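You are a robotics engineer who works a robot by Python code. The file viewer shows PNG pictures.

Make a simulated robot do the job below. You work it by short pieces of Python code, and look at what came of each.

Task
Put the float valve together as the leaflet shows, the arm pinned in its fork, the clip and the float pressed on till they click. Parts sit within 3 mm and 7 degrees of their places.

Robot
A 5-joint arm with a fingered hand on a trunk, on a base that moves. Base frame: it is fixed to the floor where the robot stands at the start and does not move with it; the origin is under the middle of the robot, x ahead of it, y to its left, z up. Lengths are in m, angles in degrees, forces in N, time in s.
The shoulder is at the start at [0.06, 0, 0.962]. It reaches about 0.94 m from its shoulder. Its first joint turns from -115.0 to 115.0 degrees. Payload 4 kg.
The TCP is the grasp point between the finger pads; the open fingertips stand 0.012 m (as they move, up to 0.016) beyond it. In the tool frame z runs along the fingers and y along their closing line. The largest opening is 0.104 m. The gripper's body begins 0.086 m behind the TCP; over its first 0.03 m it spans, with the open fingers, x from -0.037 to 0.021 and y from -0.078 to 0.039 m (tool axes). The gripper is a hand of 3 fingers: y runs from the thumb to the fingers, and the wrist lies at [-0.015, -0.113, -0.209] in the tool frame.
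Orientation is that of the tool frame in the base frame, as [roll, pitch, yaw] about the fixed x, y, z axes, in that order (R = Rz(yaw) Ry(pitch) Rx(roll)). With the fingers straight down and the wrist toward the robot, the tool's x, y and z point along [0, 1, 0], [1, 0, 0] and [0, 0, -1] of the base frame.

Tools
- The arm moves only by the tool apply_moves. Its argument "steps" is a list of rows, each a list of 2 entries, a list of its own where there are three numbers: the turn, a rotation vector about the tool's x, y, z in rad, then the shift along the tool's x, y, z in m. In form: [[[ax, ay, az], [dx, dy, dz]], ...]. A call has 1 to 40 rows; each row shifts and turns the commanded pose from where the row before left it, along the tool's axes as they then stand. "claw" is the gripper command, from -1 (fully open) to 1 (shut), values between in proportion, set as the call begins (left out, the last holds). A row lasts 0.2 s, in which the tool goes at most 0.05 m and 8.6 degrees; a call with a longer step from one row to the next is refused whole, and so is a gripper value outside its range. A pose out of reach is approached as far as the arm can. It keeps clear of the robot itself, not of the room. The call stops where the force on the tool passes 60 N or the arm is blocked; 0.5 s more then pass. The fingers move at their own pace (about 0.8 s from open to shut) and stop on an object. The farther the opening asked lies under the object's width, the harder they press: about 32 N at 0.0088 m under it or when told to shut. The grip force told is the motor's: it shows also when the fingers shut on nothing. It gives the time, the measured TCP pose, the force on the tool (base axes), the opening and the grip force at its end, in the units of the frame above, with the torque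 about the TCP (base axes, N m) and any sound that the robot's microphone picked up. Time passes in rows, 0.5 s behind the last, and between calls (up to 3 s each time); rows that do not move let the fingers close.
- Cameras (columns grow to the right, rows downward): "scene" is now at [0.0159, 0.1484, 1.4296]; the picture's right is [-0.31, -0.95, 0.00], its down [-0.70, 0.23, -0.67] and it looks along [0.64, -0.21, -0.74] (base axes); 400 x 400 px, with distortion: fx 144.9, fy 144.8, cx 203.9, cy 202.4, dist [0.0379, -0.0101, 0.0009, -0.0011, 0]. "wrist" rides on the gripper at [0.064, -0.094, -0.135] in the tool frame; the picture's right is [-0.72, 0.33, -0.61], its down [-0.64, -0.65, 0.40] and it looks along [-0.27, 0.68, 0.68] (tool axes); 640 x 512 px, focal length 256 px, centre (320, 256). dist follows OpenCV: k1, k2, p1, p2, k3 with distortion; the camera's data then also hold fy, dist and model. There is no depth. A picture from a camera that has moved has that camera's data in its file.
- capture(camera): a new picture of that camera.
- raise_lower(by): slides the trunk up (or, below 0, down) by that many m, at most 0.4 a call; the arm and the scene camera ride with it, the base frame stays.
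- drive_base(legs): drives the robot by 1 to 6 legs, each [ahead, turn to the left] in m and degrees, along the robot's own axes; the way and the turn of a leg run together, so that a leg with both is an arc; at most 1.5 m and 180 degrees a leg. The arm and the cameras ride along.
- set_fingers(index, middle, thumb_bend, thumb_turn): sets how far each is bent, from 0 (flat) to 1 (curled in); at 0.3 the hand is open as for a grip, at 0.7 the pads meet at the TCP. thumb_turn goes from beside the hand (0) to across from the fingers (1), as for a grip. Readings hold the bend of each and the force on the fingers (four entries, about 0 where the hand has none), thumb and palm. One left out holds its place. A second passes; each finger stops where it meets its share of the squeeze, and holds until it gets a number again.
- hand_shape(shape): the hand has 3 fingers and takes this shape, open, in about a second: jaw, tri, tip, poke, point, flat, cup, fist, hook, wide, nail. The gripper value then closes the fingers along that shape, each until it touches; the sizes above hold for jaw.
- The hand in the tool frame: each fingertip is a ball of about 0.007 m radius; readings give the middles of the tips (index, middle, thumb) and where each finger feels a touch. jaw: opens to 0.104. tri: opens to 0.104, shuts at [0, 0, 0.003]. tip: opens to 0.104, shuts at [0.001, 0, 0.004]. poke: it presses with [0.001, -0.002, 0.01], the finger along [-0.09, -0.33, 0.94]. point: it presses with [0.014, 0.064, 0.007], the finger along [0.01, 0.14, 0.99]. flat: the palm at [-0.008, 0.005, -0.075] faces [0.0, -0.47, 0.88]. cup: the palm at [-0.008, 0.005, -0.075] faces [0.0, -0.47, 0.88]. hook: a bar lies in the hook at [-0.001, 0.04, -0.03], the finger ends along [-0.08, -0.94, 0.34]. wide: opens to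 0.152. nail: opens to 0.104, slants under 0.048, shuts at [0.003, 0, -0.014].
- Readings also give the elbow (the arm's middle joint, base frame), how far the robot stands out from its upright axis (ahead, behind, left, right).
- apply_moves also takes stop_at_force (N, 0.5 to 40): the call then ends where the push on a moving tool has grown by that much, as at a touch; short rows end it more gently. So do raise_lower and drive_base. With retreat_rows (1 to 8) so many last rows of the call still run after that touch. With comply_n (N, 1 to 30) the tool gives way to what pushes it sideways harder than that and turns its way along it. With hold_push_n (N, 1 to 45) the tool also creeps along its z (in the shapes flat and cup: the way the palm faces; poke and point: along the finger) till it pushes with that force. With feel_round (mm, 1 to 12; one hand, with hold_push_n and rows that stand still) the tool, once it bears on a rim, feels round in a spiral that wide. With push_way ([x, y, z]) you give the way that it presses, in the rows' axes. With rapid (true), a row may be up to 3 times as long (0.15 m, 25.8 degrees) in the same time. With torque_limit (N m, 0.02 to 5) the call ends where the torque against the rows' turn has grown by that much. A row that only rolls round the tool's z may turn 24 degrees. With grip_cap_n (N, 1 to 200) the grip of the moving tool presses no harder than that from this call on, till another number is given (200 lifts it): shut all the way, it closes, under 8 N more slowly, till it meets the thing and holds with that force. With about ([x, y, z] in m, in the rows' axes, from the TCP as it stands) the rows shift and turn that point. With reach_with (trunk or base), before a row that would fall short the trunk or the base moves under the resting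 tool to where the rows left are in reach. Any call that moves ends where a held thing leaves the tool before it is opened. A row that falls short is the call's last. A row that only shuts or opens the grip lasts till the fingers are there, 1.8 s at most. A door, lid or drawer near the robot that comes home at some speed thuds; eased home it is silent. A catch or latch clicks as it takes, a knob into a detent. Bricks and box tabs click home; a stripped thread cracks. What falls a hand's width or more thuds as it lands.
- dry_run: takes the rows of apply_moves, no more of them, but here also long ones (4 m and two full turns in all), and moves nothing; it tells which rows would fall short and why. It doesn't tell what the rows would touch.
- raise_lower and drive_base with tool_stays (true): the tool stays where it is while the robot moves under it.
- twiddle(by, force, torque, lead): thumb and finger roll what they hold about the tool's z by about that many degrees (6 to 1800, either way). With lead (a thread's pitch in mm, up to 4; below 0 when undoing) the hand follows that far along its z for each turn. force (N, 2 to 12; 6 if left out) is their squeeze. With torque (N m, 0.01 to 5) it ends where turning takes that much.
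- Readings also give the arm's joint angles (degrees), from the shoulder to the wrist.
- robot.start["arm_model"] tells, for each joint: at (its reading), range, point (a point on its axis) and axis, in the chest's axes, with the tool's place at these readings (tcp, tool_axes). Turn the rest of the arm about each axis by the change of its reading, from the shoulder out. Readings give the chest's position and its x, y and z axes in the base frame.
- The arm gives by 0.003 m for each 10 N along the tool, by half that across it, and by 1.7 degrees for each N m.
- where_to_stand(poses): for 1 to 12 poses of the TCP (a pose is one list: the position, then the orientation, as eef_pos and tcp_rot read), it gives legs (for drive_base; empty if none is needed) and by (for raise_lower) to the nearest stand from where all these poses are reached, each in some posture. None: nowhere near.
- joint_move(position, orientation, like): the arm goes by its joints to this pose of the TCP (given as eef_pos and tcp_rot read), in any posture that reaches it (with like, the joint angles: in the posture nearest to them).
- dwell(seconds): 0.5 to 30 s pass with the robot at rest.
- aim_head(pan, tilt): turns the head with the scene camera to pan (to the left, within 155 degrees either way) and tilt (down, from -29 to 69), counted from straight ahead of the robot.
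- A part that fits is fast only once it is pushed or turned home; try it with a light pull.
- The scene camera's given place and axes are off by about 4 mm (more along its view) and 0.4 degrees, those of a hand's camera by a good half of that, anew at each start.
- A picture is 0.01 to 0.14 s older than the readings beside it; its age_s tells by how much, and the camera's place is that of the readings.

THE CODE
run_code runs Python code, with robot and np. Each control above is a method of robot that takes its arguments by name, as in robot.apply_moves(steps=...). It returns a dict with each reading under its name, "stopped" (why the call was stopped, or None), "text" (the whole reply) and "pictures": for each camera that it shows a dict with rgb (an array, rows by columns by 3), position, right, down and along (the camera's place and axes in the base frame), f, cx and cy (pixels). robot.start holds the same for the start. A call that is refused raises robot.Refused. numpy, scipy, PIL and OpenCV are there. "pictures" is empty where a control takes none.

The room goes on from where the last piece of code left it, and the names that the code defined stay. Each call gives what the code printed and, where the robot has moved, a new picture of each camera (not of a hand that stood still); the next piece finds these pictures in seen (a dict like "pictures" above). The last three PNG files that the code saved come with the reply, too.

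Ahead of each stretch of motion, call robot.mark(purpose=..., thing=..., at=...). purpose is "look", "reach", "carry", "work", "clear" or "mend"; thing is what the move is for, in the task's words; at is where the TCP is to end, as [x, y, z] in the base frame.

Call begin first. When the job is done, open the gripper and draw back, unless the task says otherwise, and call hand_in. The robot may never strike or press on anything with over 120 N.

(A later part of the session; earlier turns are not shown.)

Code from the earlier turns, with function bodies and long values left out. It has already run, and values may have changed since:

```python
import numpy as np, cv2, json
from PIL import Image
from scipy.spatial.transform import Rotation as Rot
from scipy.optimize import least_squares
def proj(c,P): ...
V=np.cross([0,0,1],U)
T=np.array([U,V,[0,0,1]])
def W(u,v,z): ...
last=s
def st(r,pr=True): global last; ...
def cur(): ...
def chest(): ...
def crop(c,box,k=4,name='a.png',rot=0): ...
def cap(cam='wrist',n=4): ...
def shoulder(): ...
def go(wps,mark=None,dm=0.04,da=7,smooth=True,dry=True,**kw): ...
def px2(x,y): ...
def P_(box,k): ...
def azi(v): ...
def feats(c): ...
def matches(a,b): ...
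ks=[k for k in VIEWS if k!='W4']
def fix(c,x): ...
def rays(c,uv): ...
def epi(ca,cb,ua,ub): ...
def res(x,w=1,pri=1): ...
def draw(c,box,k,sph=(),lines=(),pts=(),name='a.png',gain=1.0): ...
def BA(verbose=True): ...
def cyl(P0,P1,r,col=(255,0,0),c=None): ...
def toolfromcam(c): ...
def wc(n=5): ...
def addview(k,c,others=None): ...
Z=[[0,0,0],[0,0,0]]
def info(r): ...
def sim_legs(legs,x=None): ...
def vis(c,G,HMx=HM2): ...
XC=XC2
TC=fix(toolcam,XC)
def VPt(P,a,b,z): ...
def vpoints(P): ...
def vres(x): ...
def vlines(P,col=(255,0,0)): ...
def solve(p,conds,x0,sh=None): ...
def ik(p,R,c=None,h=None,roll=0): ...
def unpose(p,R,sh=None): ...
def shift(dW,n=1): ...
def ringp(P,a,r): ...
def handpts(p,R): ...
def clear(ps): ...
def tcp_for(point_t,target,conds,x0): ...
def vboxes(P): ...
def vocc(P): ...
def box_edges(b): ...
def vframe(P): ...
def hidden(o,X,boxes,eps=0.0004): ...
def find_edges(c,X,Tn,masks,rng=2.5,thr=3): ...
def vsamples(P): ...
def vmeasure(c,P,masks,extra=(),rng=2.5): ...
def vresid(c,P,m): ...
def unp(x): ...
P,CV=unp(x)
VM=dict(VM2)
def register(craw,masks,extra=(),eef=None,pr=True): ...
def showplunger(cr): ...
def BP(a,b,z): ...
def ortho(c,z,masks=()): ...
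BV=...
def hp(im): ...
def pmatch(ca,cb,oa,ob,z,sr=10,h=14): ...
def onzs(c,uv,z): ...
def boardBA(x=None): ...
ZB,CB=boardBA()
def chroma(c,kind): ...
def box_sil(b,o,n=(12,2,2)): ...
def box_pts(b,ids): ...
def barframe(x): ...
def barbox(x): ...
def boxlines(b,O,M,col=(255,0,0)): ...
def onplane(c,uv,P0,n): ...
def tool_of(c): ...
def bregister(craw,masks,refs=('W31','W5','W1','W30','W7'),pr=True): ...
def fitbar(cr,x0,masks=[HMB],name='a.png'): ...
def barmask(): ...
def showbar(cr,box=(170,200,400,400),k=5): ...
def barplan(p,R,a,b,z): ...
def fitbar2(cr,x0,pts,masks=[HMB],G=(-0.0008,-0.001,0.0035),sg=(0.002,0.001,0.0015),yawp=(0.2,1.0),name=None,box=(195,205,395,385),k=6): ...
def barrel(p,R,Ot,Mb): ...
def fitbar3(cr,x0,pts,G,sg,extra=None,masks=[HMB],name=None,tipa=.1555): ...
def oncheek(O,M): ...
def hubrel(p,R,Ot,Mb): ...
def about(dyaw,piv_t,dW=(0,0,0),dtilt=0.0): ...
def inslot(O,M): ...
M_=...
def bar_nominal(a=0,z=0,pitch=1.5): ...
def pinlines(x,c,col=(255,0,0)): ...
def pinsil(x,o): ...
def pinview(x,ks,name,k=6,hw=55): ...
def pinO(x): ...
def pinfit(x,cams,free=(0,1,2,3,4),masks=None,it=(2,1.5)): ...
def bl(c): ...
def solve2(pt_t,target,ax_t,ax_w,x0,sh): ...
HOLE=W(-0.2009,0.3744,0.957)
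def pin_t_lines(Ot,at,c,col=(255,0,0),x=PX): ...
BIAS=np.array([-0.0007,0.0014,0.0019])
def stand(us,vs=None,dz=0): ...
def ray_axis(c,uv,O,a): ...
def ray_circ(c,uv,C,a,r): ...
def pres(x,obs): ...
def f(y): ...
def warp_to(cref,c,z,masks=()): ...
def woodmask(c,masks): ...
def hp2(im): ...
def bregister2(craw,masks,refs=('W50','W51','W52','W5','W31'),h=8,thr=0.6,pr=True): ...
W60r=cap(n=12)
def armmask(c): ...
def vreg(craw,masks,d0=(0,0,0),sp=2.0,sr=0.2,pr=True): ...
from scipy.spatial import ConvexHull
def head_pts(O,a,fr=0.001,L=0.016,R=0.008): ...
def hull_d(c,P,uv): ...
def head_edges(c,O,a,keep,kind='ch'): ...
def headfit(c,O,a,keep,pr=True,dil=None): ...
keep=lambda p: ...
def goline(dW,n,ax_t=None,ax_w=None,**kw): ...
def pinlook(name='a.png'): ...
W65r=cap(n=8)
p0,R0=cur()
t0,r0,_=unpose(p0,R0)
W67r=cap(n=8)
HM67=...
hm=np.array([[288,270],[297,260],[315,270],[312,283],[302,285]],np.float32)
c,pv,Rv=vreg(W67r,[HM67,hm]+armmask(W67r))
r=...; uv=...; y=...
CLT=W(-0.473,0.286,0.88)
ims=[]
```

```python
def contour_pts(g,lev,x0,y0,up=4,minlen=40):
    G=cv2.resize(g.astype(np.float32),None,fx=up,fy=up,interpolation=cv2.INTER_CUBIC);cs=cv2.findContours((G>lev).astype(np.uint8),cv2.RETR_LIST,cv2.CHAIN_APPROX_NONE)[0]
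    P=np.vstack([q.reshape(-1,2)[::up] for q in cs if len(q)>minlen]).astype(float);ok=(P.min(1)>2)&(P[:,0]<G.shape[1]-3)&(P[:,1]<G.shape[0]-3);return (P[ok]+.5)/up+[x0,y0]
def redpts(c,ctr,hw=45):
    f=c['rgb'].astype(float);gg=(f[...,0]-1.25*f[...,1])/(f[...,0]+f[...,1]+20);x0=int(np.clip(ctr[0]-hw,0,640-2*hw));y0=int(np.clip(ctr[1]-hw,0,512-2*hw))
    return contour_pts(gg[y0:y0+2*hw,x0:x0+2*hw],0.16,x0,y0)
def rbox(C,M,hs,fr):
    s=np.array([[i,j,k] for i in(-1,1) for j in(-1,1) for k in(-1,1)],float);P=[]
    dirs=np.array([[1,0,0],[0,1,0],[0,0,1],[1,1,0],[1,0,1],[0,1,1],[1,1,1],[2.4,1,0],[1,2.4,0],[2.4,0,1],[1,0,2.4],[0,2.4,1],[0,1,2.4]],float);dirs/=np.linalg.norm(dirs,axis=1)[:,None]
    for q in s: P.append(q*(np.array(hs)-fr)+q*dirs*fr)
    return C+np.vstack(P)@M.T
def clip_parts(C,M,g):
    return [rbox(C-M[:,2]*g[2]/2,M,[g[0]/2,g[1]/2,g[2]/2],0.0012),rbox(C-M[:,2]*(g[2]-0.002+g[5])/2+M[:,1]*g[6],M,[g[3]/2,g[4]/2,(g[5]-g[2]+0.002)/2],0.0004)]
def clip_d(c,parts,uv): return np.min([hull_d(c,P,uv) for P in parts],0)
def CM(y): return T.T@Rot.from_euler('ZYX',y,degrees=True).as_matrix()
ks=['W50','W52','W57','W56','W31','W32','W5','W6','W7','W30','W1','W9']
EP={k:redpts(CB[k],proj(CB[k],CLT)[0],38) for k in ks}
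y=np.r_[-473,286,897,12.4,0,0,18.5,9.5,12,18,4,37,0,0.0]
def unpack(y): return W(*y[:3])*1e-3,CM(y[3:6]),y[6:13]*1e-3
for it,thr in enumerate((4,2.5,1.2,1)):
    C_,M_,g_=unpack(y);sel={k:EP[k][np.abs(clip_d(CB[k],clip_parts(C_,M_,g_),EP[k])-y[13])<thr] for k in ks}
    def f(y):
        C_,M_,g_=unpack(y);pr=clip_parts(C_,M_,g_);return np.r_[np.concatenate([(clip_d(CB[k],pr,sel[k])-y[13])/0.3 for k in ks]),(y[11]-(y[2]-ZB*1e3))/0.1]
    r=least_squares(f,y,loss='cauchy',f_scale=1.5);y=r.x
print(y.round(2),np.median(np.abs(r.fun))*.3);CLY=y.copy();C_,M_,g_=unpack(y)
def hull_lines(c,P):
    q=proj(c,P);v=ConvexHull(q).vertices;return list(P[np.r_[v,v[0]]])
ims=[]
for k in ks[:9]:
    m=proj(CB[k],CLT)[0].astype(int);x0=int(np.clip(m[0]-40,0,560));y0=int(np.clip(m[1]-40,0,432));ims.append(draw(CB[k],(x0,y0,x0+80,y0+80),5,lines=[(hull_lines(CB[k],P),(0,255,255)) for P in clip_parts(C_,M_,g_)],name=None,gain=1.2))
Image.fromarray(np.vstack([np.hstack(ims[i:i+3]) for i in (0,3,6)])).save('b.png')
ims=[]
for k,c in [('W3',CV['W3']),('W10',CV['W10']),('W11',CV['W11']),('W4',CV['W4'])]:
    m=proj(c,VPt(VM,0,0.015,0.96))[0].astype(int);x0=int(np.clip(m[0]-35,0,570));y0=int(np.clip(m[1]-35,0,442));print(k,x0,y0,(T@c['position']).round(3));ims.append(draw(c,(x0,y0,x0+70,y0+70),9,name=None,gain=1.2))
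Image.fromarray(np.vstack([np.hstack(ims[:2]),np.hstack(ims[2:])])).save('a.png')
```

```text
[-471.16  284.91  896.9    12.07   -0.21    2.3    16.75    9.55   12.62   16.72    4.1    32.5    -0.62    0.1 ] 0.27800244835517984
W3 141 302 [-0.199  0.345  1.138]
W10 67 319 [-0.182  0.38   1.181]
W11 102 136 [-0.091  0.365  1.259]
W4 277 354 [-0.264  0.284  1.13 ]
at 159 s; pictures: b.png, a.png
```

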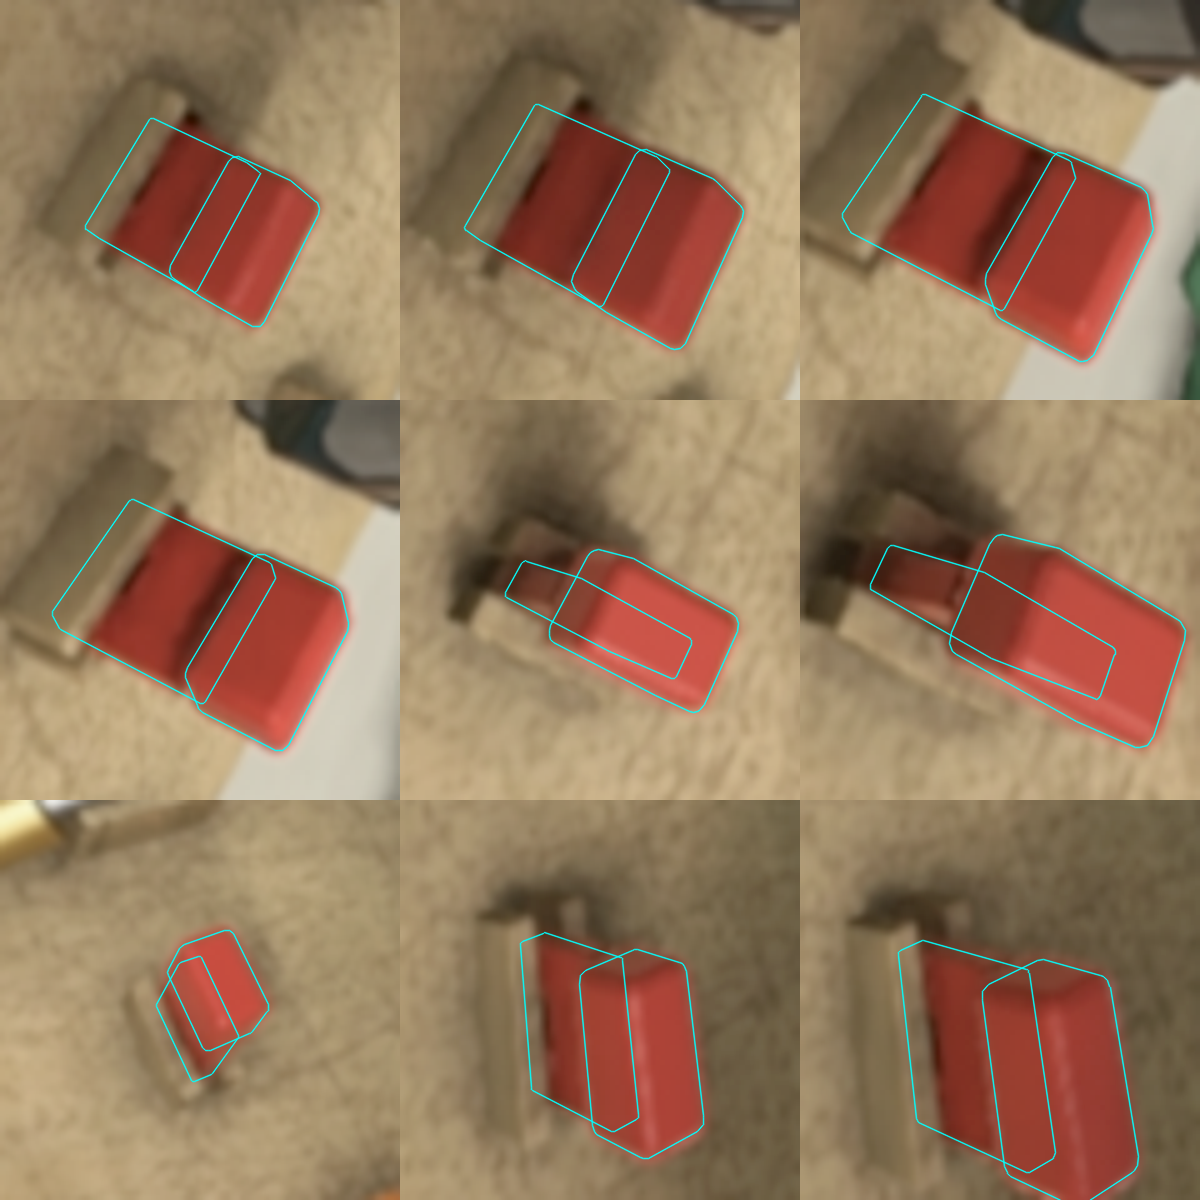

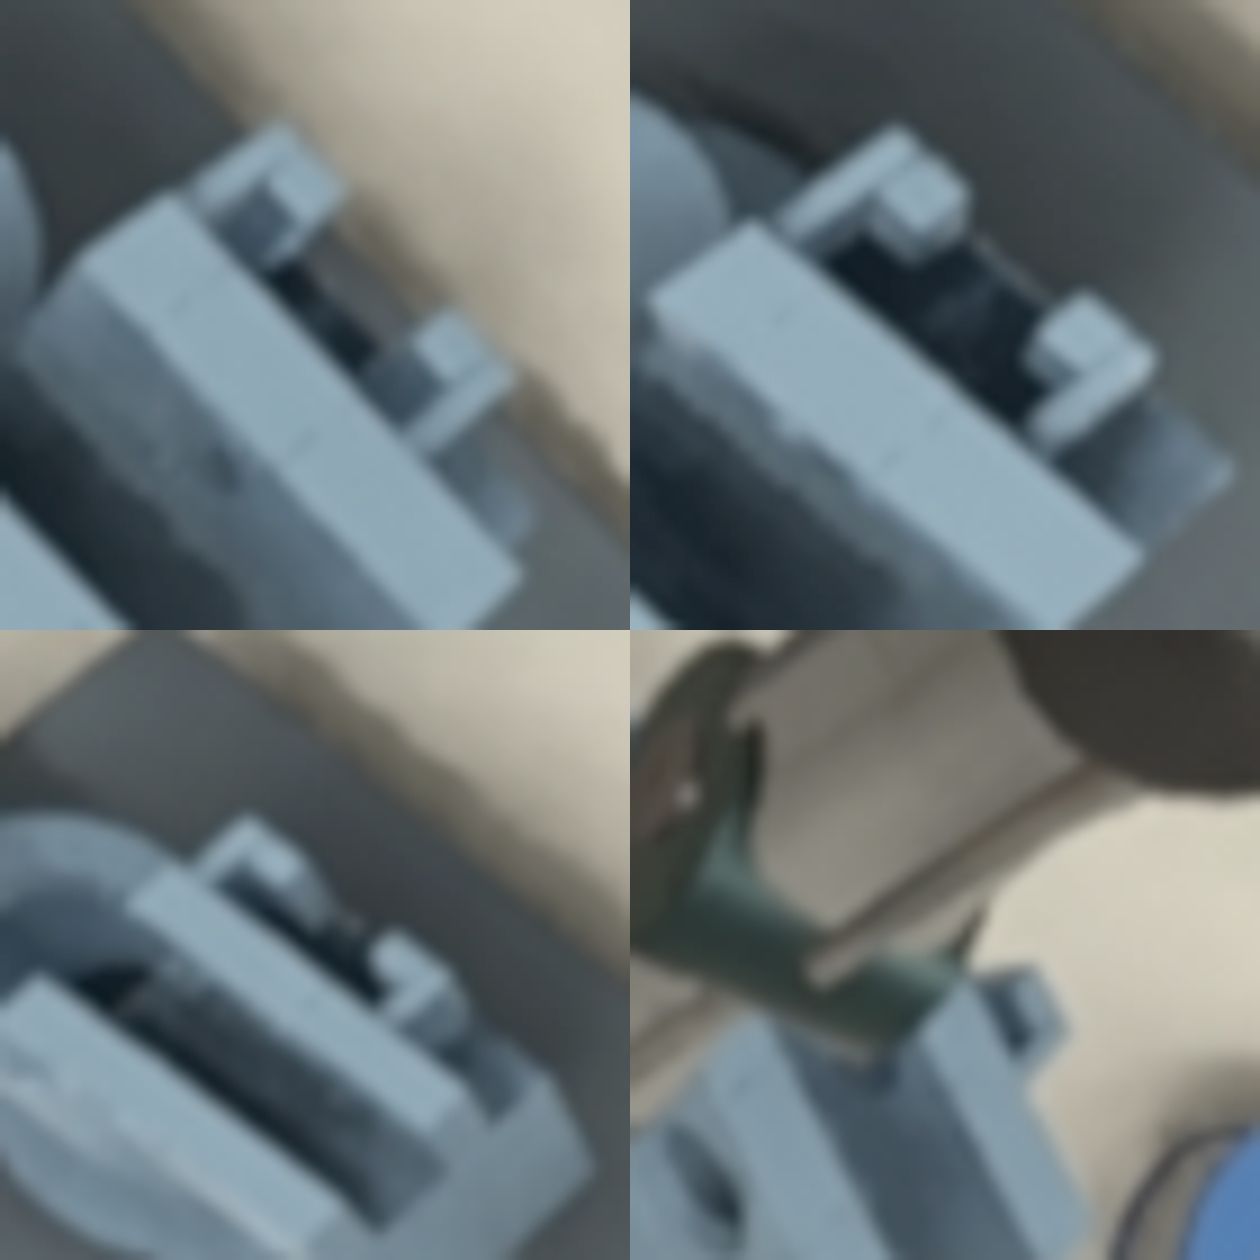

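```python
def vortho(c,z,ar=(-0.018,0.018),br=(0.002,0.026),res=0.00005):
    A,B=np.meshgrid(np.arange(ar[0],ar[1],res),np.arange(br[1],br[0],-res));O_,M=vframe(VM);X=O_+np.stack([A,B,np.full_like(A,z)],-1)@M.T
    uv=(proj(c,X.reshape(-1,3))-0.5).reshape(A.shape+(2,)).astype(np.float32);im=cv2.remap(c['rgb'],uv[...,0],uv[...,1],cv2.INTER_CUBIC)
    for a_ in np.arange(-0.015,0.016,0.005):
        for b_ in np.arange(0.005,0.026,0.005): cv2.drawMarker(im,(int((a_-ar[0])/res),int((br[1]-b_)/res)),(255,0,0) if abs(a_)>1e-6 else (255,255,0),cv2.MARKER_CROSS,8)
    return im
ims=[vortho(CV[k],0.9622) for k in ('W10','W3','W11','W65')]
Image.fromarray(np.vstack([np.hstack(ims[:2]),np.hstack(ims[2:])])).save('a.png')
best=None
for k in ['W60r','W61r','W65r','W67r']: pass
crop(W65r,(340,330,400,390),12,'b.png');crop(W60r,(440,395,500,450),12,'c.png')
```

```text
at 159 s; pictures: a.png, b.png, c.png
```

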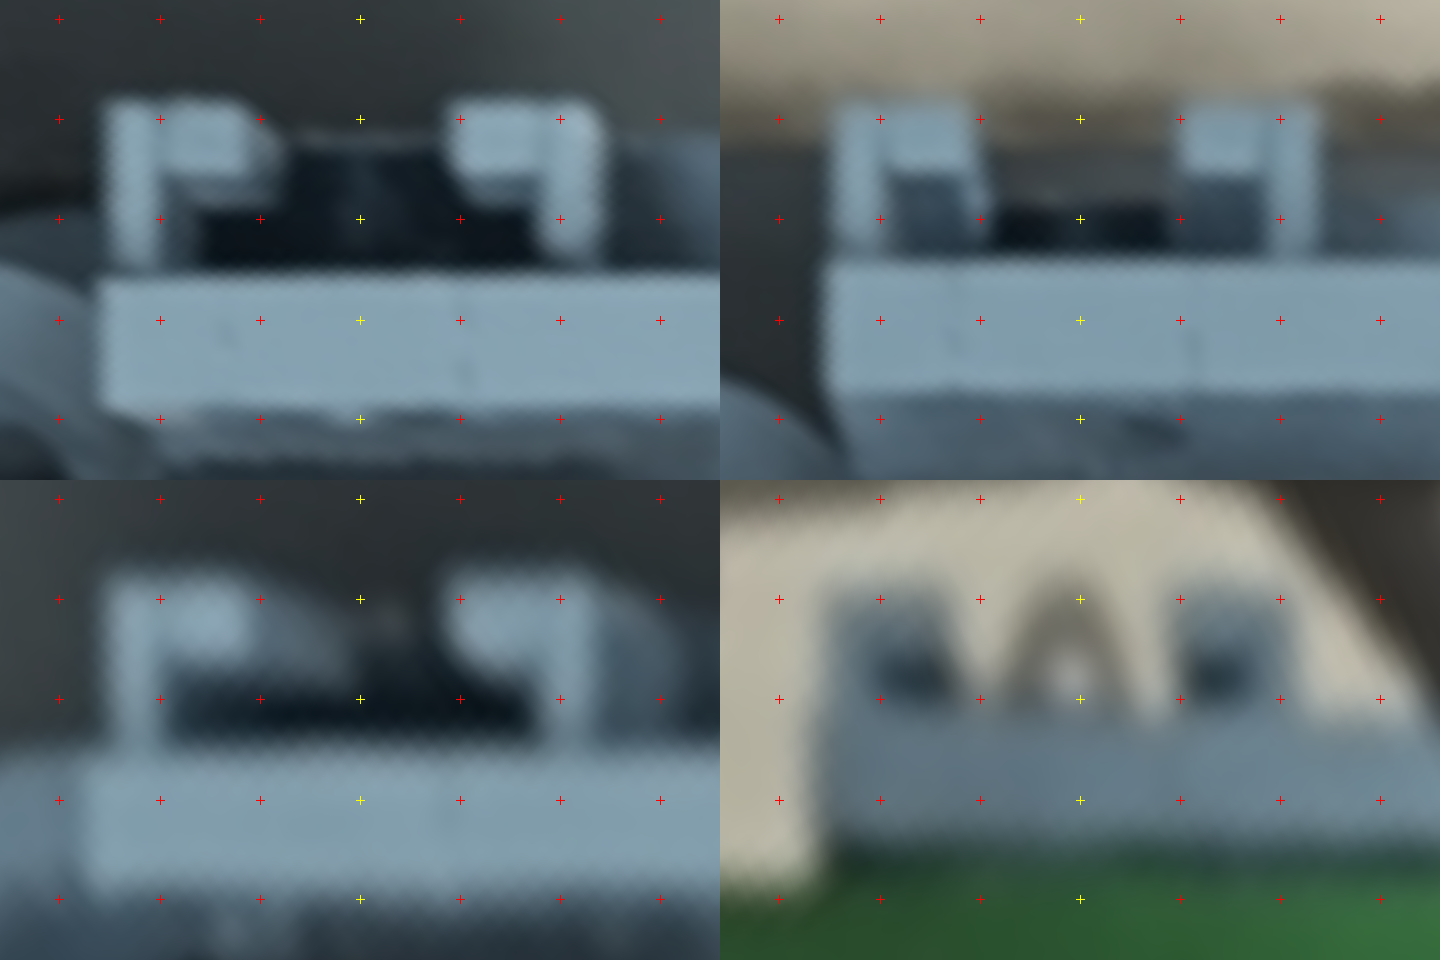

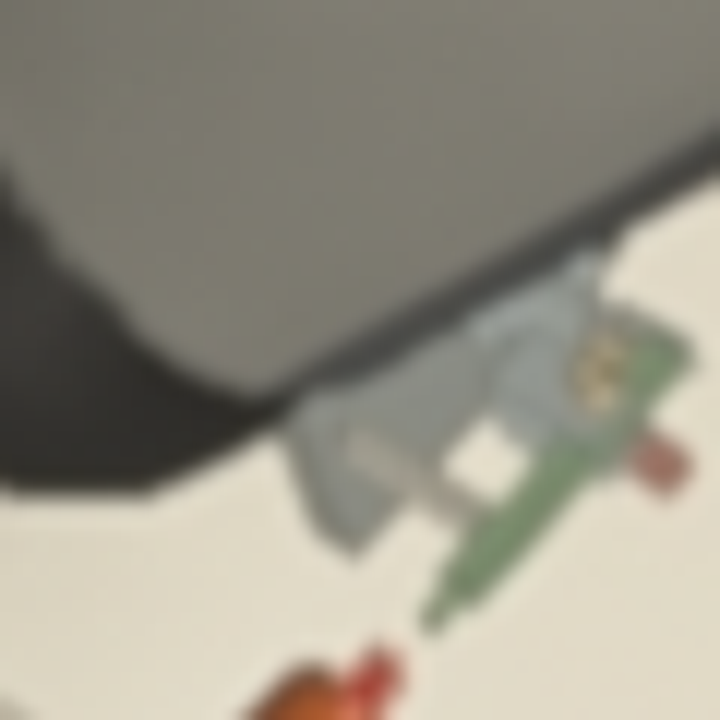

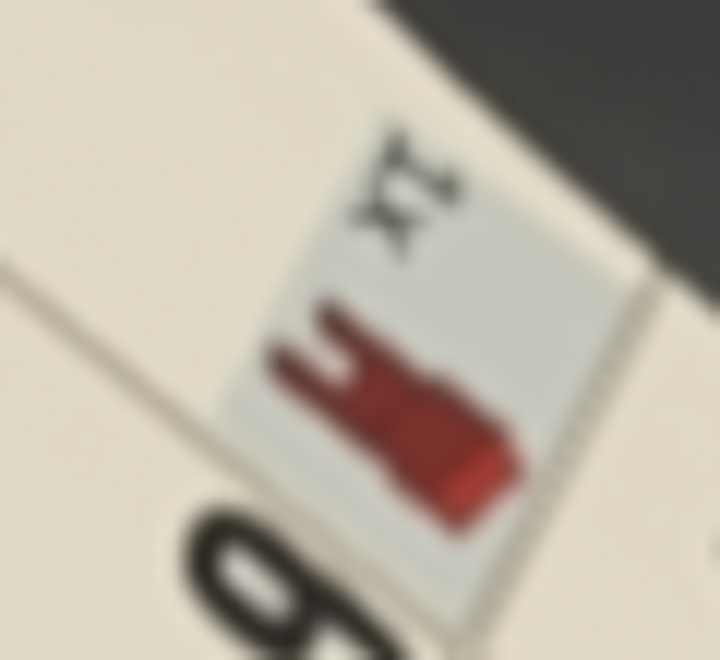

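```python
CC,CMt,CG=unpack(CLY);CGP=CC-CMt[:,2]*0.006
PT=np.array([0.0003,0,0.0035])
ytar=Rot.from_rotvec(CMt[:,0]*np.radians(1.8)).apply(CMt[:,1])
for us in (-0.355,-0.363,-0.37):
    sh,ch=stand(us);p,x,R,e=solve2(PT+BIAS,CGP,np.array([0,1.,0]),ytar,[3,0],sh);print(us,x,e,ik(p,R,ch,chest()[1],x[1]))
us=-0.362;sh,ch=stand(us);p,x,R,e=solve2(PT+BIAS,CGP,np.array([0,1.,0]),ytar,[3,0],sh)
hd=Rot.from_euler('z',chest()[1],degrees=True).apply([1,0,0]);D=(sh-shoulder())@hd;print(D)
pre=p+[0,0,0.055]-hd*D
p0,R0=cur()
r=go([(p0+W(0.09,-0.045,-0.005),-5,-20),(pre,x[0],x[1])],mark=('reach','clip'),claw=0.45)
robot.mark(purpose='reach',thing='clip',at=(p+[0,0,0.055]).tolist())
r=st(robot.drive_base(legs=[[float(D),0]]));print(T@shoulder(),chest())
HMT2=np.array([[279,345],[290,327],[328,322],[338,295],[340,283],[318,295],[306,284],[314,268],[335,245],[385,205],[400,195],[640,200],[640,512],[540,512],[505,410],[430,327],[350,372],[315,369],[284,358]],np.float32)
W68r=cap(n=8);c,pv,Rv=bregister2(W68r,[HMT2],refs=('W5','W6','W31','W30'));CB['W68']=c;BV['W68']=(None,[HMT2]);print('diff',T@(pv-cur()[0])*1000,'clip in tool',(Rv.T@(CGP-pv)-BIAS)*1000,Rv.T@CMt)
m=proj(c,CLT)[0].astype(int);draw(c,(m[0]-50,m[1]-50,m[0]+50,m[1]+50),8,lines=[(hull_lines(c,P),(0,255,255)) for P in clip_parts(CC,CMt,CG)],name='a.png',gain=1.2);
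```

```text
-0.355 [4.1087 1.236 ] 1.1571949432277794e-10 [ 76.2  -2.2 133.6   7.5   1.3]
-0.363 [4.1018 0.0987] 3.5632869142289957e-13 [ 77.1  -2.5 133.9   7.5   0.1]
-0.37 [ 4.1055 -0.9025] 2.8721335270380886e-11 [ 77.9  -2.7 134.1   7.5  -0.9]
0.481935425887683
t 162.2 stop None pos [0.1843, -0.2094, 0.9519] uvz [0.0096 0.2788 0.9519] rot [175.9, -0.1, 55.9] F [-0.9, -0.1, 0.1] Tq [-0.02, -0.02, 0.0] open 0.0292 grip 0.0 q [76.8, -8.5, 129.5, 18.0, 0.2] chest [-0.2313, -0.0174, 0.9626]
 rows 12 err mm [-1.1  1.2  0.7] deg [ 0.  -0.  -0.3]
t 164.9 stop None pos [0.5418, 0.1255, 0.9528] uvz [-0.4802  0.2805  0.9528] rot [176.0, 0.0, 56.2] F [-0.3, -0.7, 0.1] Tq [-0.02, -0.01, 0.0] open 0.0292 grip 0.1 q [76.8, -8.5, 129.4, 18.1, 0.0] chest [0.1271, 0.3147, 0.9618]
[-0.3684 -0.1415  0.9618] (array([0.1271, 0.3147, 0.9618]), np.float64(43.119732744718284))
breg2 n 360 med px 0.06 [-1.19  1.7  -2.83  0.07 -0.08 -0.35] tool [-0.4818  0.2784  0.9518]
diff [-1.6165 -2.114  -0.9603] clip in tool [-11.0516  -1.3916  59.2078] [[-0.9998 -0.021   0.0019]
 [-0.021   0.9994  0.0272]
 [-0.0025  0.0272 -0.9996]]
at 165 s; pictures: scene, wrist, a.png
```

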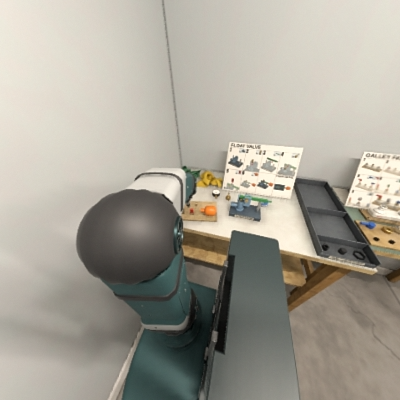

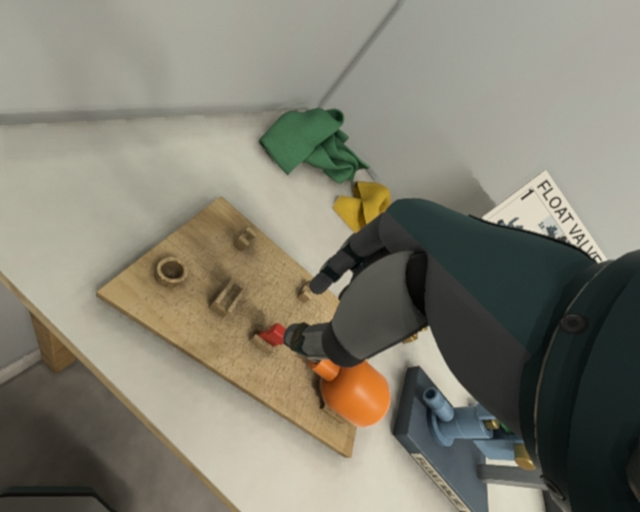

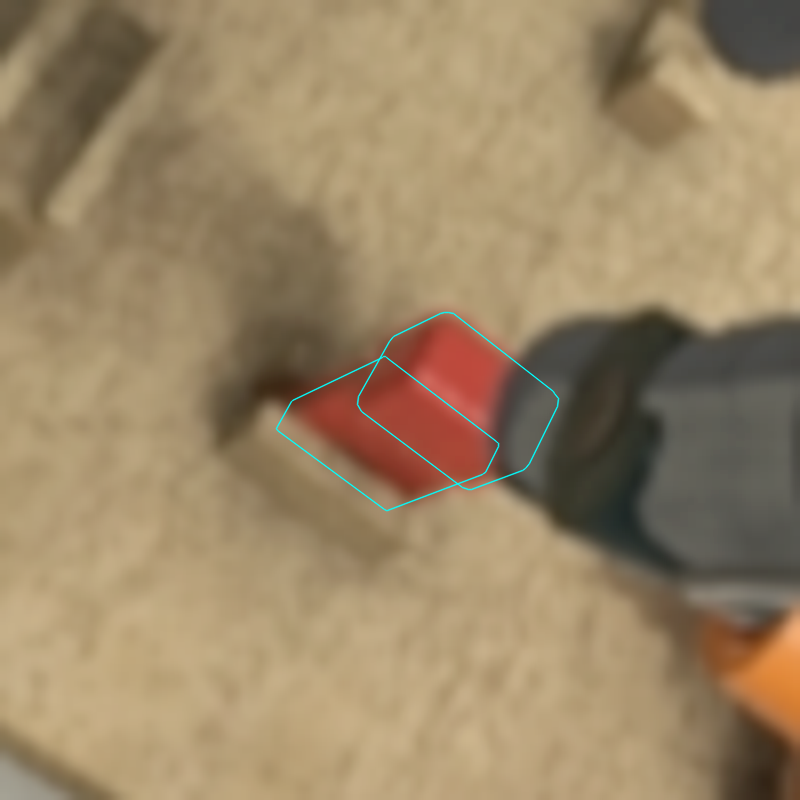

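```python
off=cur()[0]-pv
p,x,R,e=solve2(PT+BIAS,CGP,np.array([0,1.,0]),ytar,[3,0],shoulder());pg=p+off;print(x)
r=go([(pg-R[:,2]*0.018,x[0],x[1]),(pg,x[0],x[1])],mark=('reach','clip'),dm=0.013,claw=0.55)
W69r=cap(n=8);c,pv,Rv=bregister2(W69r,[HMT2],refs=('W68','W6','W31','W7'));CB['W69']=c;print('diff',T@(pv-cur()[0])*1000,'clip in tool',(Rv.T@(CGP-pv)-BIAS)*1000,Rv.T@CMt,last['fingertips'])
draw(c,(260,265,350,355),9,lines=[(hull_lines(c,P),(0,255,255)) for P in clip_parts(CC,CMt,CG)],name='a.png',gain=1.2);
```

```text
[ 4.1032 -0.5656]
t 166.3 stop None pos [0.5388, 0.1151, 0.8955] uvz [-0.4709  0.286   0.8955] rot [176.0, 0.2, 55.1] F [-0.2, -0.3, -1.4] Tq [0.01, -0.01, 0.02] open 0.022 grip 0.1 q [78.3, -2.9, 134.0, 7.9, -0.3] chest [0.1267, 0.3143, 0.9618]
 rows 6 err mm [-1.3  0.6 -1.6] deg [0.1 0.2 0. ]
breg2 n 649 med px 0.08 [ 0.42  1.84 -1.9   0.19 -0.31 -0.35] tool [-0.4704  0.2829  0.8962]
diff [ 0.4603 -3.1038  0.6794] clip in tool [0.9963 0.5868 3.5188] [[-1.     -0.0006 -0.0012]
 [-0.0006  0.9997  0.0253]
 [ 0.0012  0.0253 -0.9997]] [[0.0001, 0.0189, 0.0044], [-0.009, -0.004, -0.0474], [0.0001, -0.0188, 0.0029]]
at 166 s; pictures: scene, wrist, a.png
```

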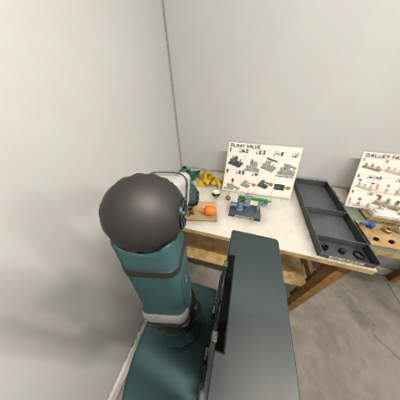

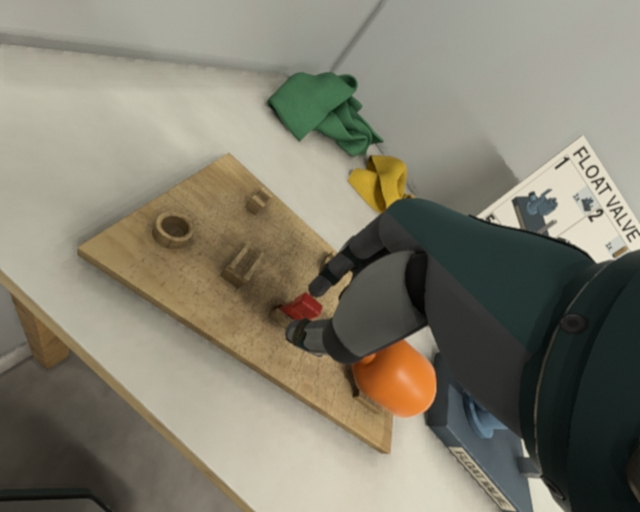

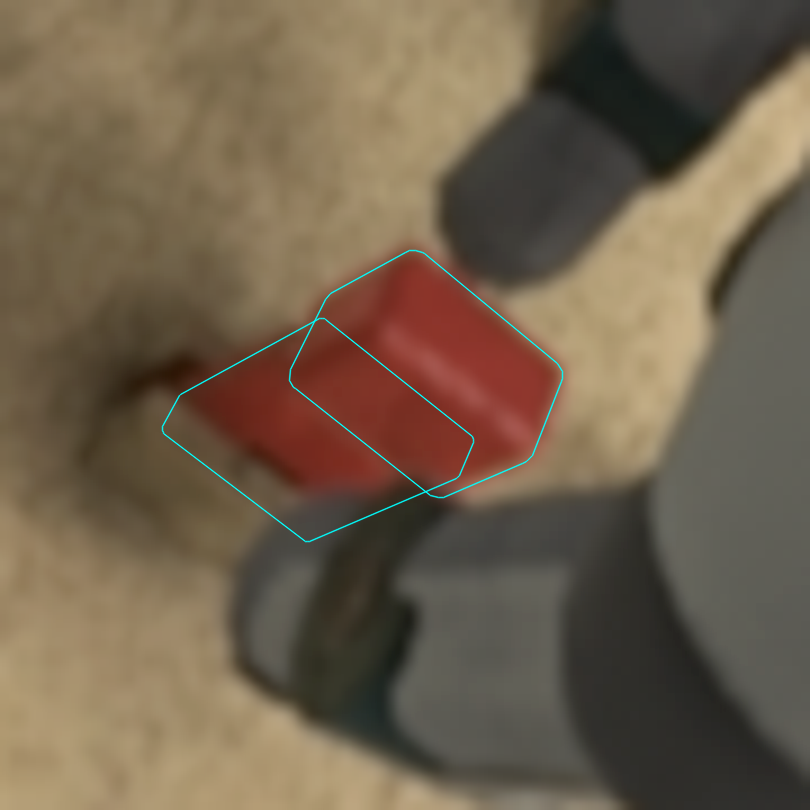

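```python
r=st(robot.apply_moves(steps=[Z]*3,claw=1,grip_cap_n=20));print(r.get('touch'),r['finger forces'],r['fingertips'])
if r['finger forces'][0]>3 and r['finger forces'][4]>3:
    robot.mark(purpose='carry',thing='clip',at=(cur()[0]+CMt[:,2]*0.03).tolist())
    r=st(robot.apply_moves(steps=shift(CMt[:,2]*0.01,2)+shift(CMt[:,2]*0.02,2)));print(r.get('touch'),r['finger forces'],r['fingertips'])
W70r=cap(n=12);cl=dict(TC);cl['rgb']=W70r['rgb'];Ct=Rv.T@(CC-pv);Mt=Rv.T@CMt;CG2=CG.copy();CG2[5]=0.0373;CG2[6]=0
draw(cl,(265,275,335,345),13,lines=[(hull_lines(cl,P),(0,255,255)) for P in clip_parts(Ct,Mt,CG2)],name='a.png',gain=1.3);draw(cl,(265,275,335,345),13,name='b.png',gain=1.3);
```

```text
t 168.2 stop None pos [0.5392, 0.1149, 0.8958] uvz [-0.4711  0.2864  0.8958] rot [176.0, 0.2, 55.1] F [0.5, -1.0, 0.2] Tq [0.0, 0.01, 0.04] open 0.0057 grip 19.5 q [78.3, -2.8, 134.0, 7.9, -0.3] chest [0.1268, 0.3143, 0.9618]
[[0.0006, 0.0059, 0.0024], None, [0.0, -0.0042, 0.0031]] [18.3, 0.0, 0.1, 0.0, 18.3, 0.0] [[0.0014, 0.0098, 0.0046], [-0.009, -0.0037, -0.0557], [0.0002, -0.0081, 0.0035]]
t 169.5 stop None pos [0.5367, 0.1152, 0.9269] uvz [-0.4694  0.2845  0.9269] rot [176.0, 0.2, 55.1] F [-0.4, -0.1, -0.3] Tq [-0.01, 0.03, -0.01] open 0.006 grip 19.7 q [78.3, -6.1, 131.6, 13.5, -0.3] chest [0.1268, 0.3143, 0.9618]
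[[0.0013, 0.0062, 0.0033], None, [0.0006, -0.0041, 0.003]] [18.7, 0.0, 0.0, 0.0, 18.7, 0.1] [[0.0014, 0.0098, 0.0046], [-0.0084, -0.0023, -0.0579], [-0.0005, -0.0083, 0.0032]]
at 170 s; pictures: scene, wrist, a.png, b.png
```

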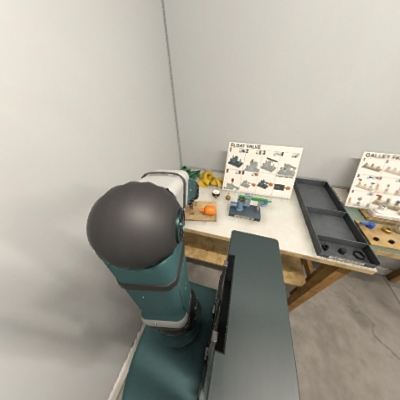

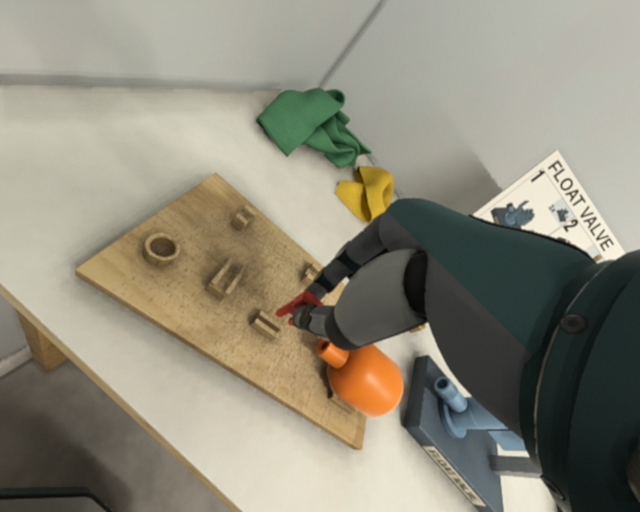

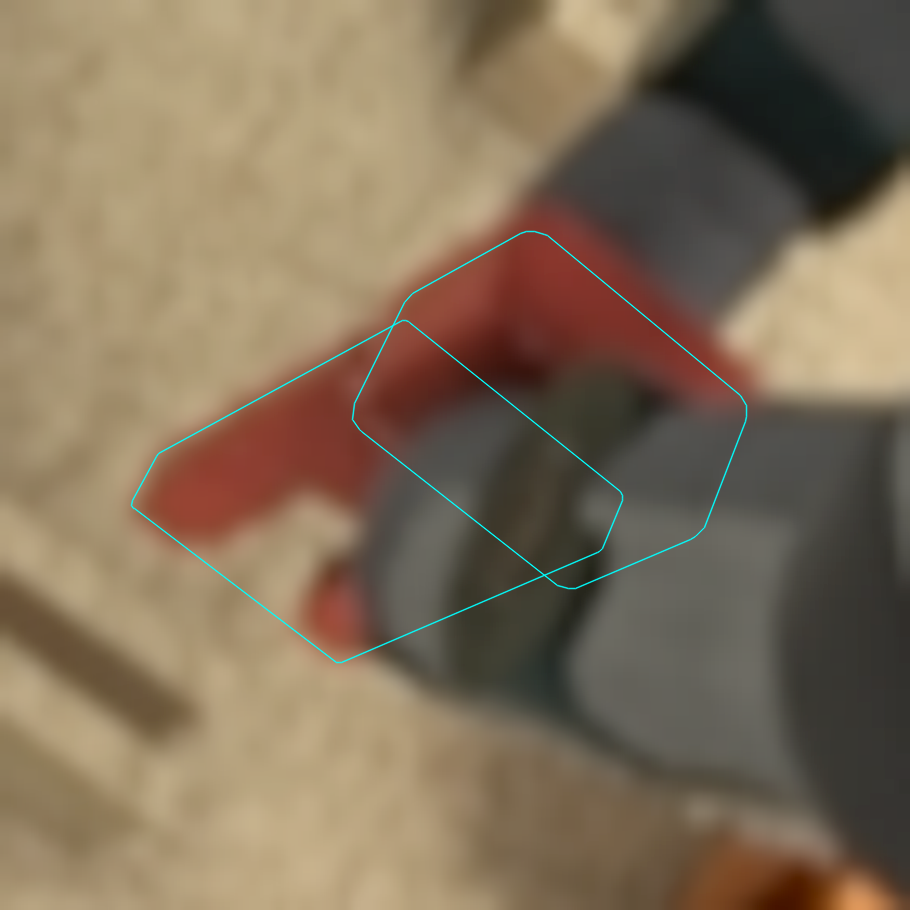

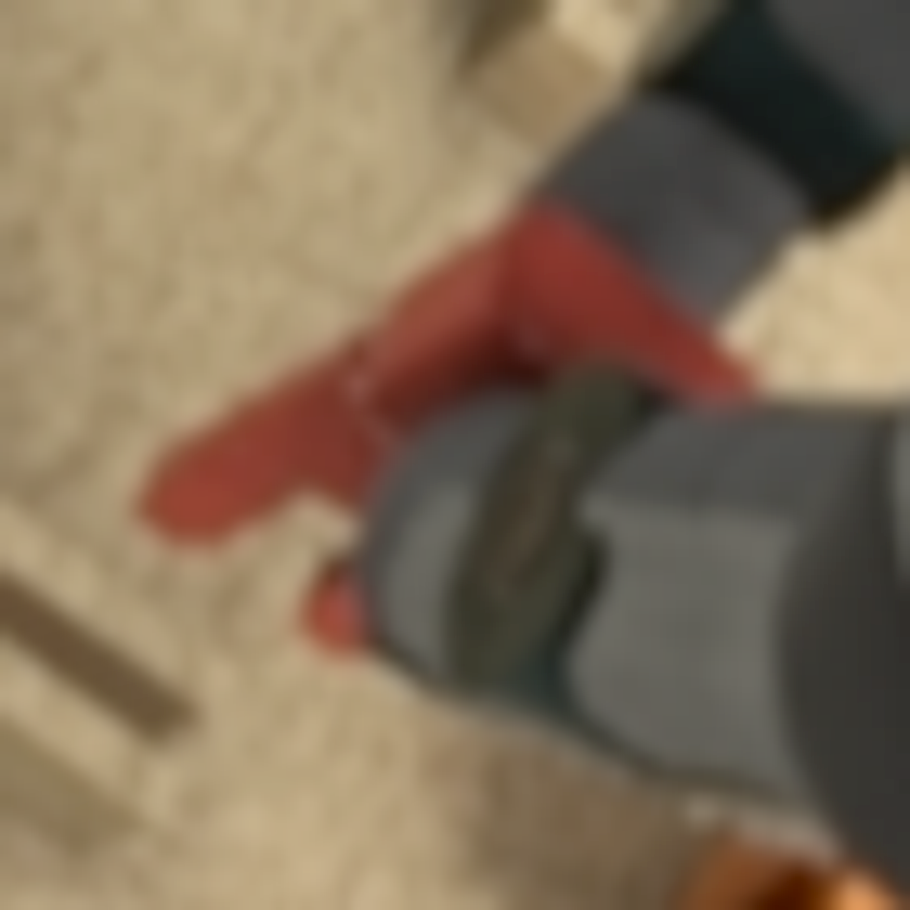

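```python
SLOT=VPt(VM,-0.00035,0.01455,0.9622)
def clipfit(cl,Ct,Mt,pr=True,prior=(1,1,1,3,3,3)):
    ep=redpts(cl,(300,310),34)
    th=np.array([[292,322],[292,312],[299,303],[306,302],[312,300],[317,303],[345,303],[345,340],[296,335]],np.float32)
    ep=ep[np.array([cv2.pointPolygonTest(th,(float(a_),float(b_)),True)<-0.8 for a_,b_ in ep])]
    piv=Ct-Mt[:,2]*0.006
    def mk(y):
        Q=Rot.from_rotvec(np.radians(y[3:6])).as_matrix();return piv+y[:3]*1e-3+Q@(Ct-piv),Q@Mt
    y=np.zeros(7)
    for thr in (2.5,1.2,0.9):
        sel=ep[np.abs(clip_d(cl,clip_parts(*mk(y),CG2),ep)-0.15)<thr]
        r=least_squares(lambda y:np.r_[(clip_d(cl,clip_parts(*mk(y),CG2),sel)-0.15-y[6])/0.3,y[:6]/np.array(prior),y[6]/0.1],y,loss='cauchy',f_scale=1.5);y=r.x
    if pr: print('clipfit',len(sel),y.round(2),np.median(np.abs(r.fun)).round(2),np.sqrt(np.diag(np.linalg.pinv(r.jac.T@r.jac))).round(2))
    return mk(y)+(sel,)
Ct1,Mt1,sel=clipfit(cl,Ct,Mt,prior=(0.7,0.8,0.4,3,2,3));LEG=Ct1-Mt1[:,2]*0.0373;print(Ct1*1000,Mt1,LEG*1000)
im=draw(cl,(265,275,335,345),13,lines=[(hull_lines(cl,P),(0,255,255)) for P in clip_parts(Ct1,Mt1,CG2)],name=None,gain=1.3)
for q in sel: cv2.circle(im,tuple(((q-[265,275])*13).round().astype(int)),2,(0,255,0),-1)
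Image.fromarray(im).save('a.png')
for us in (-0.17,-0.185,-0.2):
    sh,ch=stand(us);p,x,R,e=solve2(LEG,SLOT,Mt1[:,1],V,[3,0],sh);print(us,x,e,(T@R@Mt1).round(3)[:,2])
```

```text
clipfit 59 [-0.47  1.74 -0.16  2.48 -1.    0.64 -0.02] 0.56 [0.21 0.35 0.44 0.45 0.35 1.05 0.1 ]
[-0.0804  4.1363 -0.7283] [[-0.9998 -0.0126  0.0157]
 [-0.0115  0.9976  0.0686]
 [-0.0166  0.0684 -0.9975]] [-0.6671  1.5765 36.4791]
-0.17 [3.9392 1.1321] 1.5293911941900873e-10 [-0.003  0.     1.   ]
-0.185 [ 3.9206 -0.7117] 9.790692238662853e-12 [-0.024  0.     1.   ]
-0.2 [ 3.9314 -2.5549] 2.6087561445716636e-09 [-0.045 -0.     0.999]
at 170 s; pictures: a.png
```

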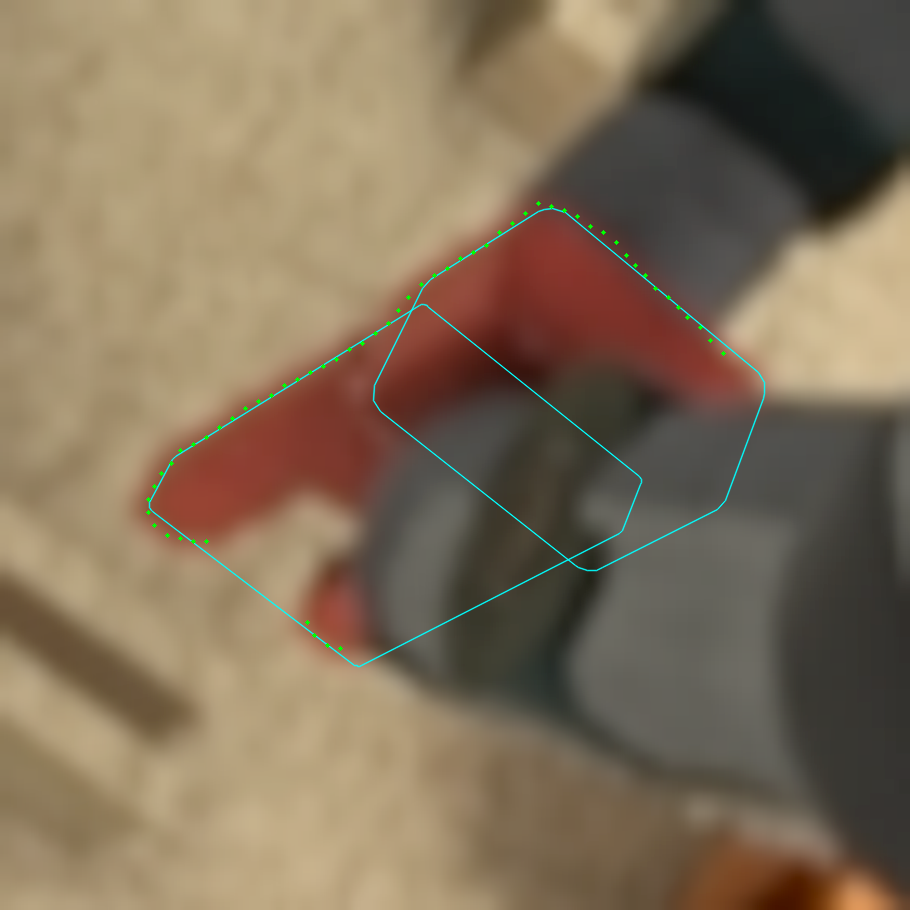

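```python
Mt1=Rot.from_rotvec([0,np.radians(0.7),0]).as_matrix()@Mt1;LEG=Ct1-Mt1[:,2]*0.0373;print(LEG*1000)
sh,ch=stand(-0.181);p,x,R,e=solve2(LEG,SLOT+[0,0,0.018],Mt1[:,1],V,[3,0],sh);print(x,(T@R@Mt1).round(3))
hd=Rot.from_euler('z',chest()[1],degrees=True).apply([1,0,0]);D=(sh-shoulder())@hd;print(D)
pre=p-hd*D;p0,R0=cur()
r=go([(p0+W(0.015,0.02,0.05),x[0],x[1]),(pre,x[0],x[1])],mark=('carry','clip'),dm=0.025)
robot.mark(purpose='carry',thing='clip',at=p.tolist())
r=st(robot.drive_base(legs=[[float(D),0]]));print(T@shoulder(),chest(),r.get('touch'),r['finger forces'])
HMC2=np.array([[272,313],[290,298],[305,286],[318,268],[335,245],[385,205],[400,195],[640,200],[640,512],[540,512],[505,410],[430,327],[350,352],[330,350],[305,337],[286,328]],np.float32)
def cliplook(name='a.png'):
    raw=cap(n=10);c,pv,Rv=vreg(raw,[HMC2,headmask(fix(raw,XC))]+armmask(raw));cl=dict(TC);cl['rgb']=raw['rgb'];C2,M2,sel=clipfit(cl,Ct1,Mt1,prior=(0.7,0.7,0.5,1.5,1.5,2))
    Cw=pv+Rv@C2;Mw=Rv@M2;print('legs rel slot',(T@(Cw-Mw[:,2]*0.0373-SLOT)*1000).round(1),'top',(T@(Cw-SLOT)*1000).round(1),'rot',np.degrees(Rot.from_matrix(T@Mw).as_rotvec()).round(1))
    SL=[([VPt(VM,a_,b_,0.9622) for a_,b_ in ((-0.0098,0.0119),(-0.0098,0.0172),(0.0092,0.0172),(0.0092,0.0119))],(255,255,0))]
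    draw(c,(235,270,335,370),10,lines=vlines(VM)+SL+[(hull_lines(c,P),(0,255,255)) for P in clip_parts(Cw,Mw,CG2)],name=name,gain=1.3);return raw,c,pv,Rv,Cw,Mw
def headmask(c):
    q=proj(c,head_pts(HOLE+W(-0.0005,-0.0005,-0.0005),V));return q[ConvexHull(q).vertices].astype(np.float32)
W71r,c,pv,Rv,Cw,Mw=cliplook()
```

```text
[-0.2125  1.5765 36.4835]
[ 3.9314 -0.2201] [[ 1.     0.    -0.006]
 [-0.     1.     0.   ]
 [ 0.006 -0.     1.   ]]
-0.1869135485044143
t 171.6 stop None pos [0.5571, -0.023, 1.0173] uvz [-0.3894  0.399   1.0173] rot [176.1, 0.2, 44.1] F [-0.8, 0.1, 0.1] Tq [0.01, -0.03, 0.01] open 0.006 grip 20.2 q [89.1, 4.9, 103.9, 30.3, -0.1] chest [0.1267, 0.3145, 0.9618]
 rows 8 err mm [-1.5  1.6  0.8] deg [ 0.  -0.  -0.1]
t 173.3 stop None pos [0.4204, -0.1503, 1.0171] uvz [-0.2026  0.3978  1.0171] rot [176.0, 0.1, 44.2] F [0.7, 0.1, 0.2] Tq [-0.01, -0.01, -0.01] open 0.0054 grip 19.5 q [89.1, 4.8, 104.0, 30.2, -0.2] chest [-0.0099, 0.1858, 0.9622]
[-0.1803 -0.1418  0.9622] (array([-0.0099,  0.1858,  0.9622]), np.float64(43.2372974660311)) [[0.0014, 0.0053, 0.0031], None, [0.0005, -0.0034, 0.0028]] [18.2, 0.1, 0.0, 0.1, 18.4, 0.0]
vreg n 98 med 0.2 [-0.26  0.   -0.78 -0.04  0.12 -0.06] tool [-0.1921  0.1548  1.229 ] diff [  10.5989 -243.0187  211.8508]
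clipfit 54 [-0.2   0.18 -0.06 -0.27 -0.47 -0.58 -0.11] 0.61 [0.23 0.34 0.44 0.61 0.46 1.11 0.18]
legs rel slot [   1.6 -274.1  288.9] top [  11.9 -247.9  264.4] rot [-130.6  -41.1  -39.2]
at 173 s; pictures: scene, wrist, a.png
```

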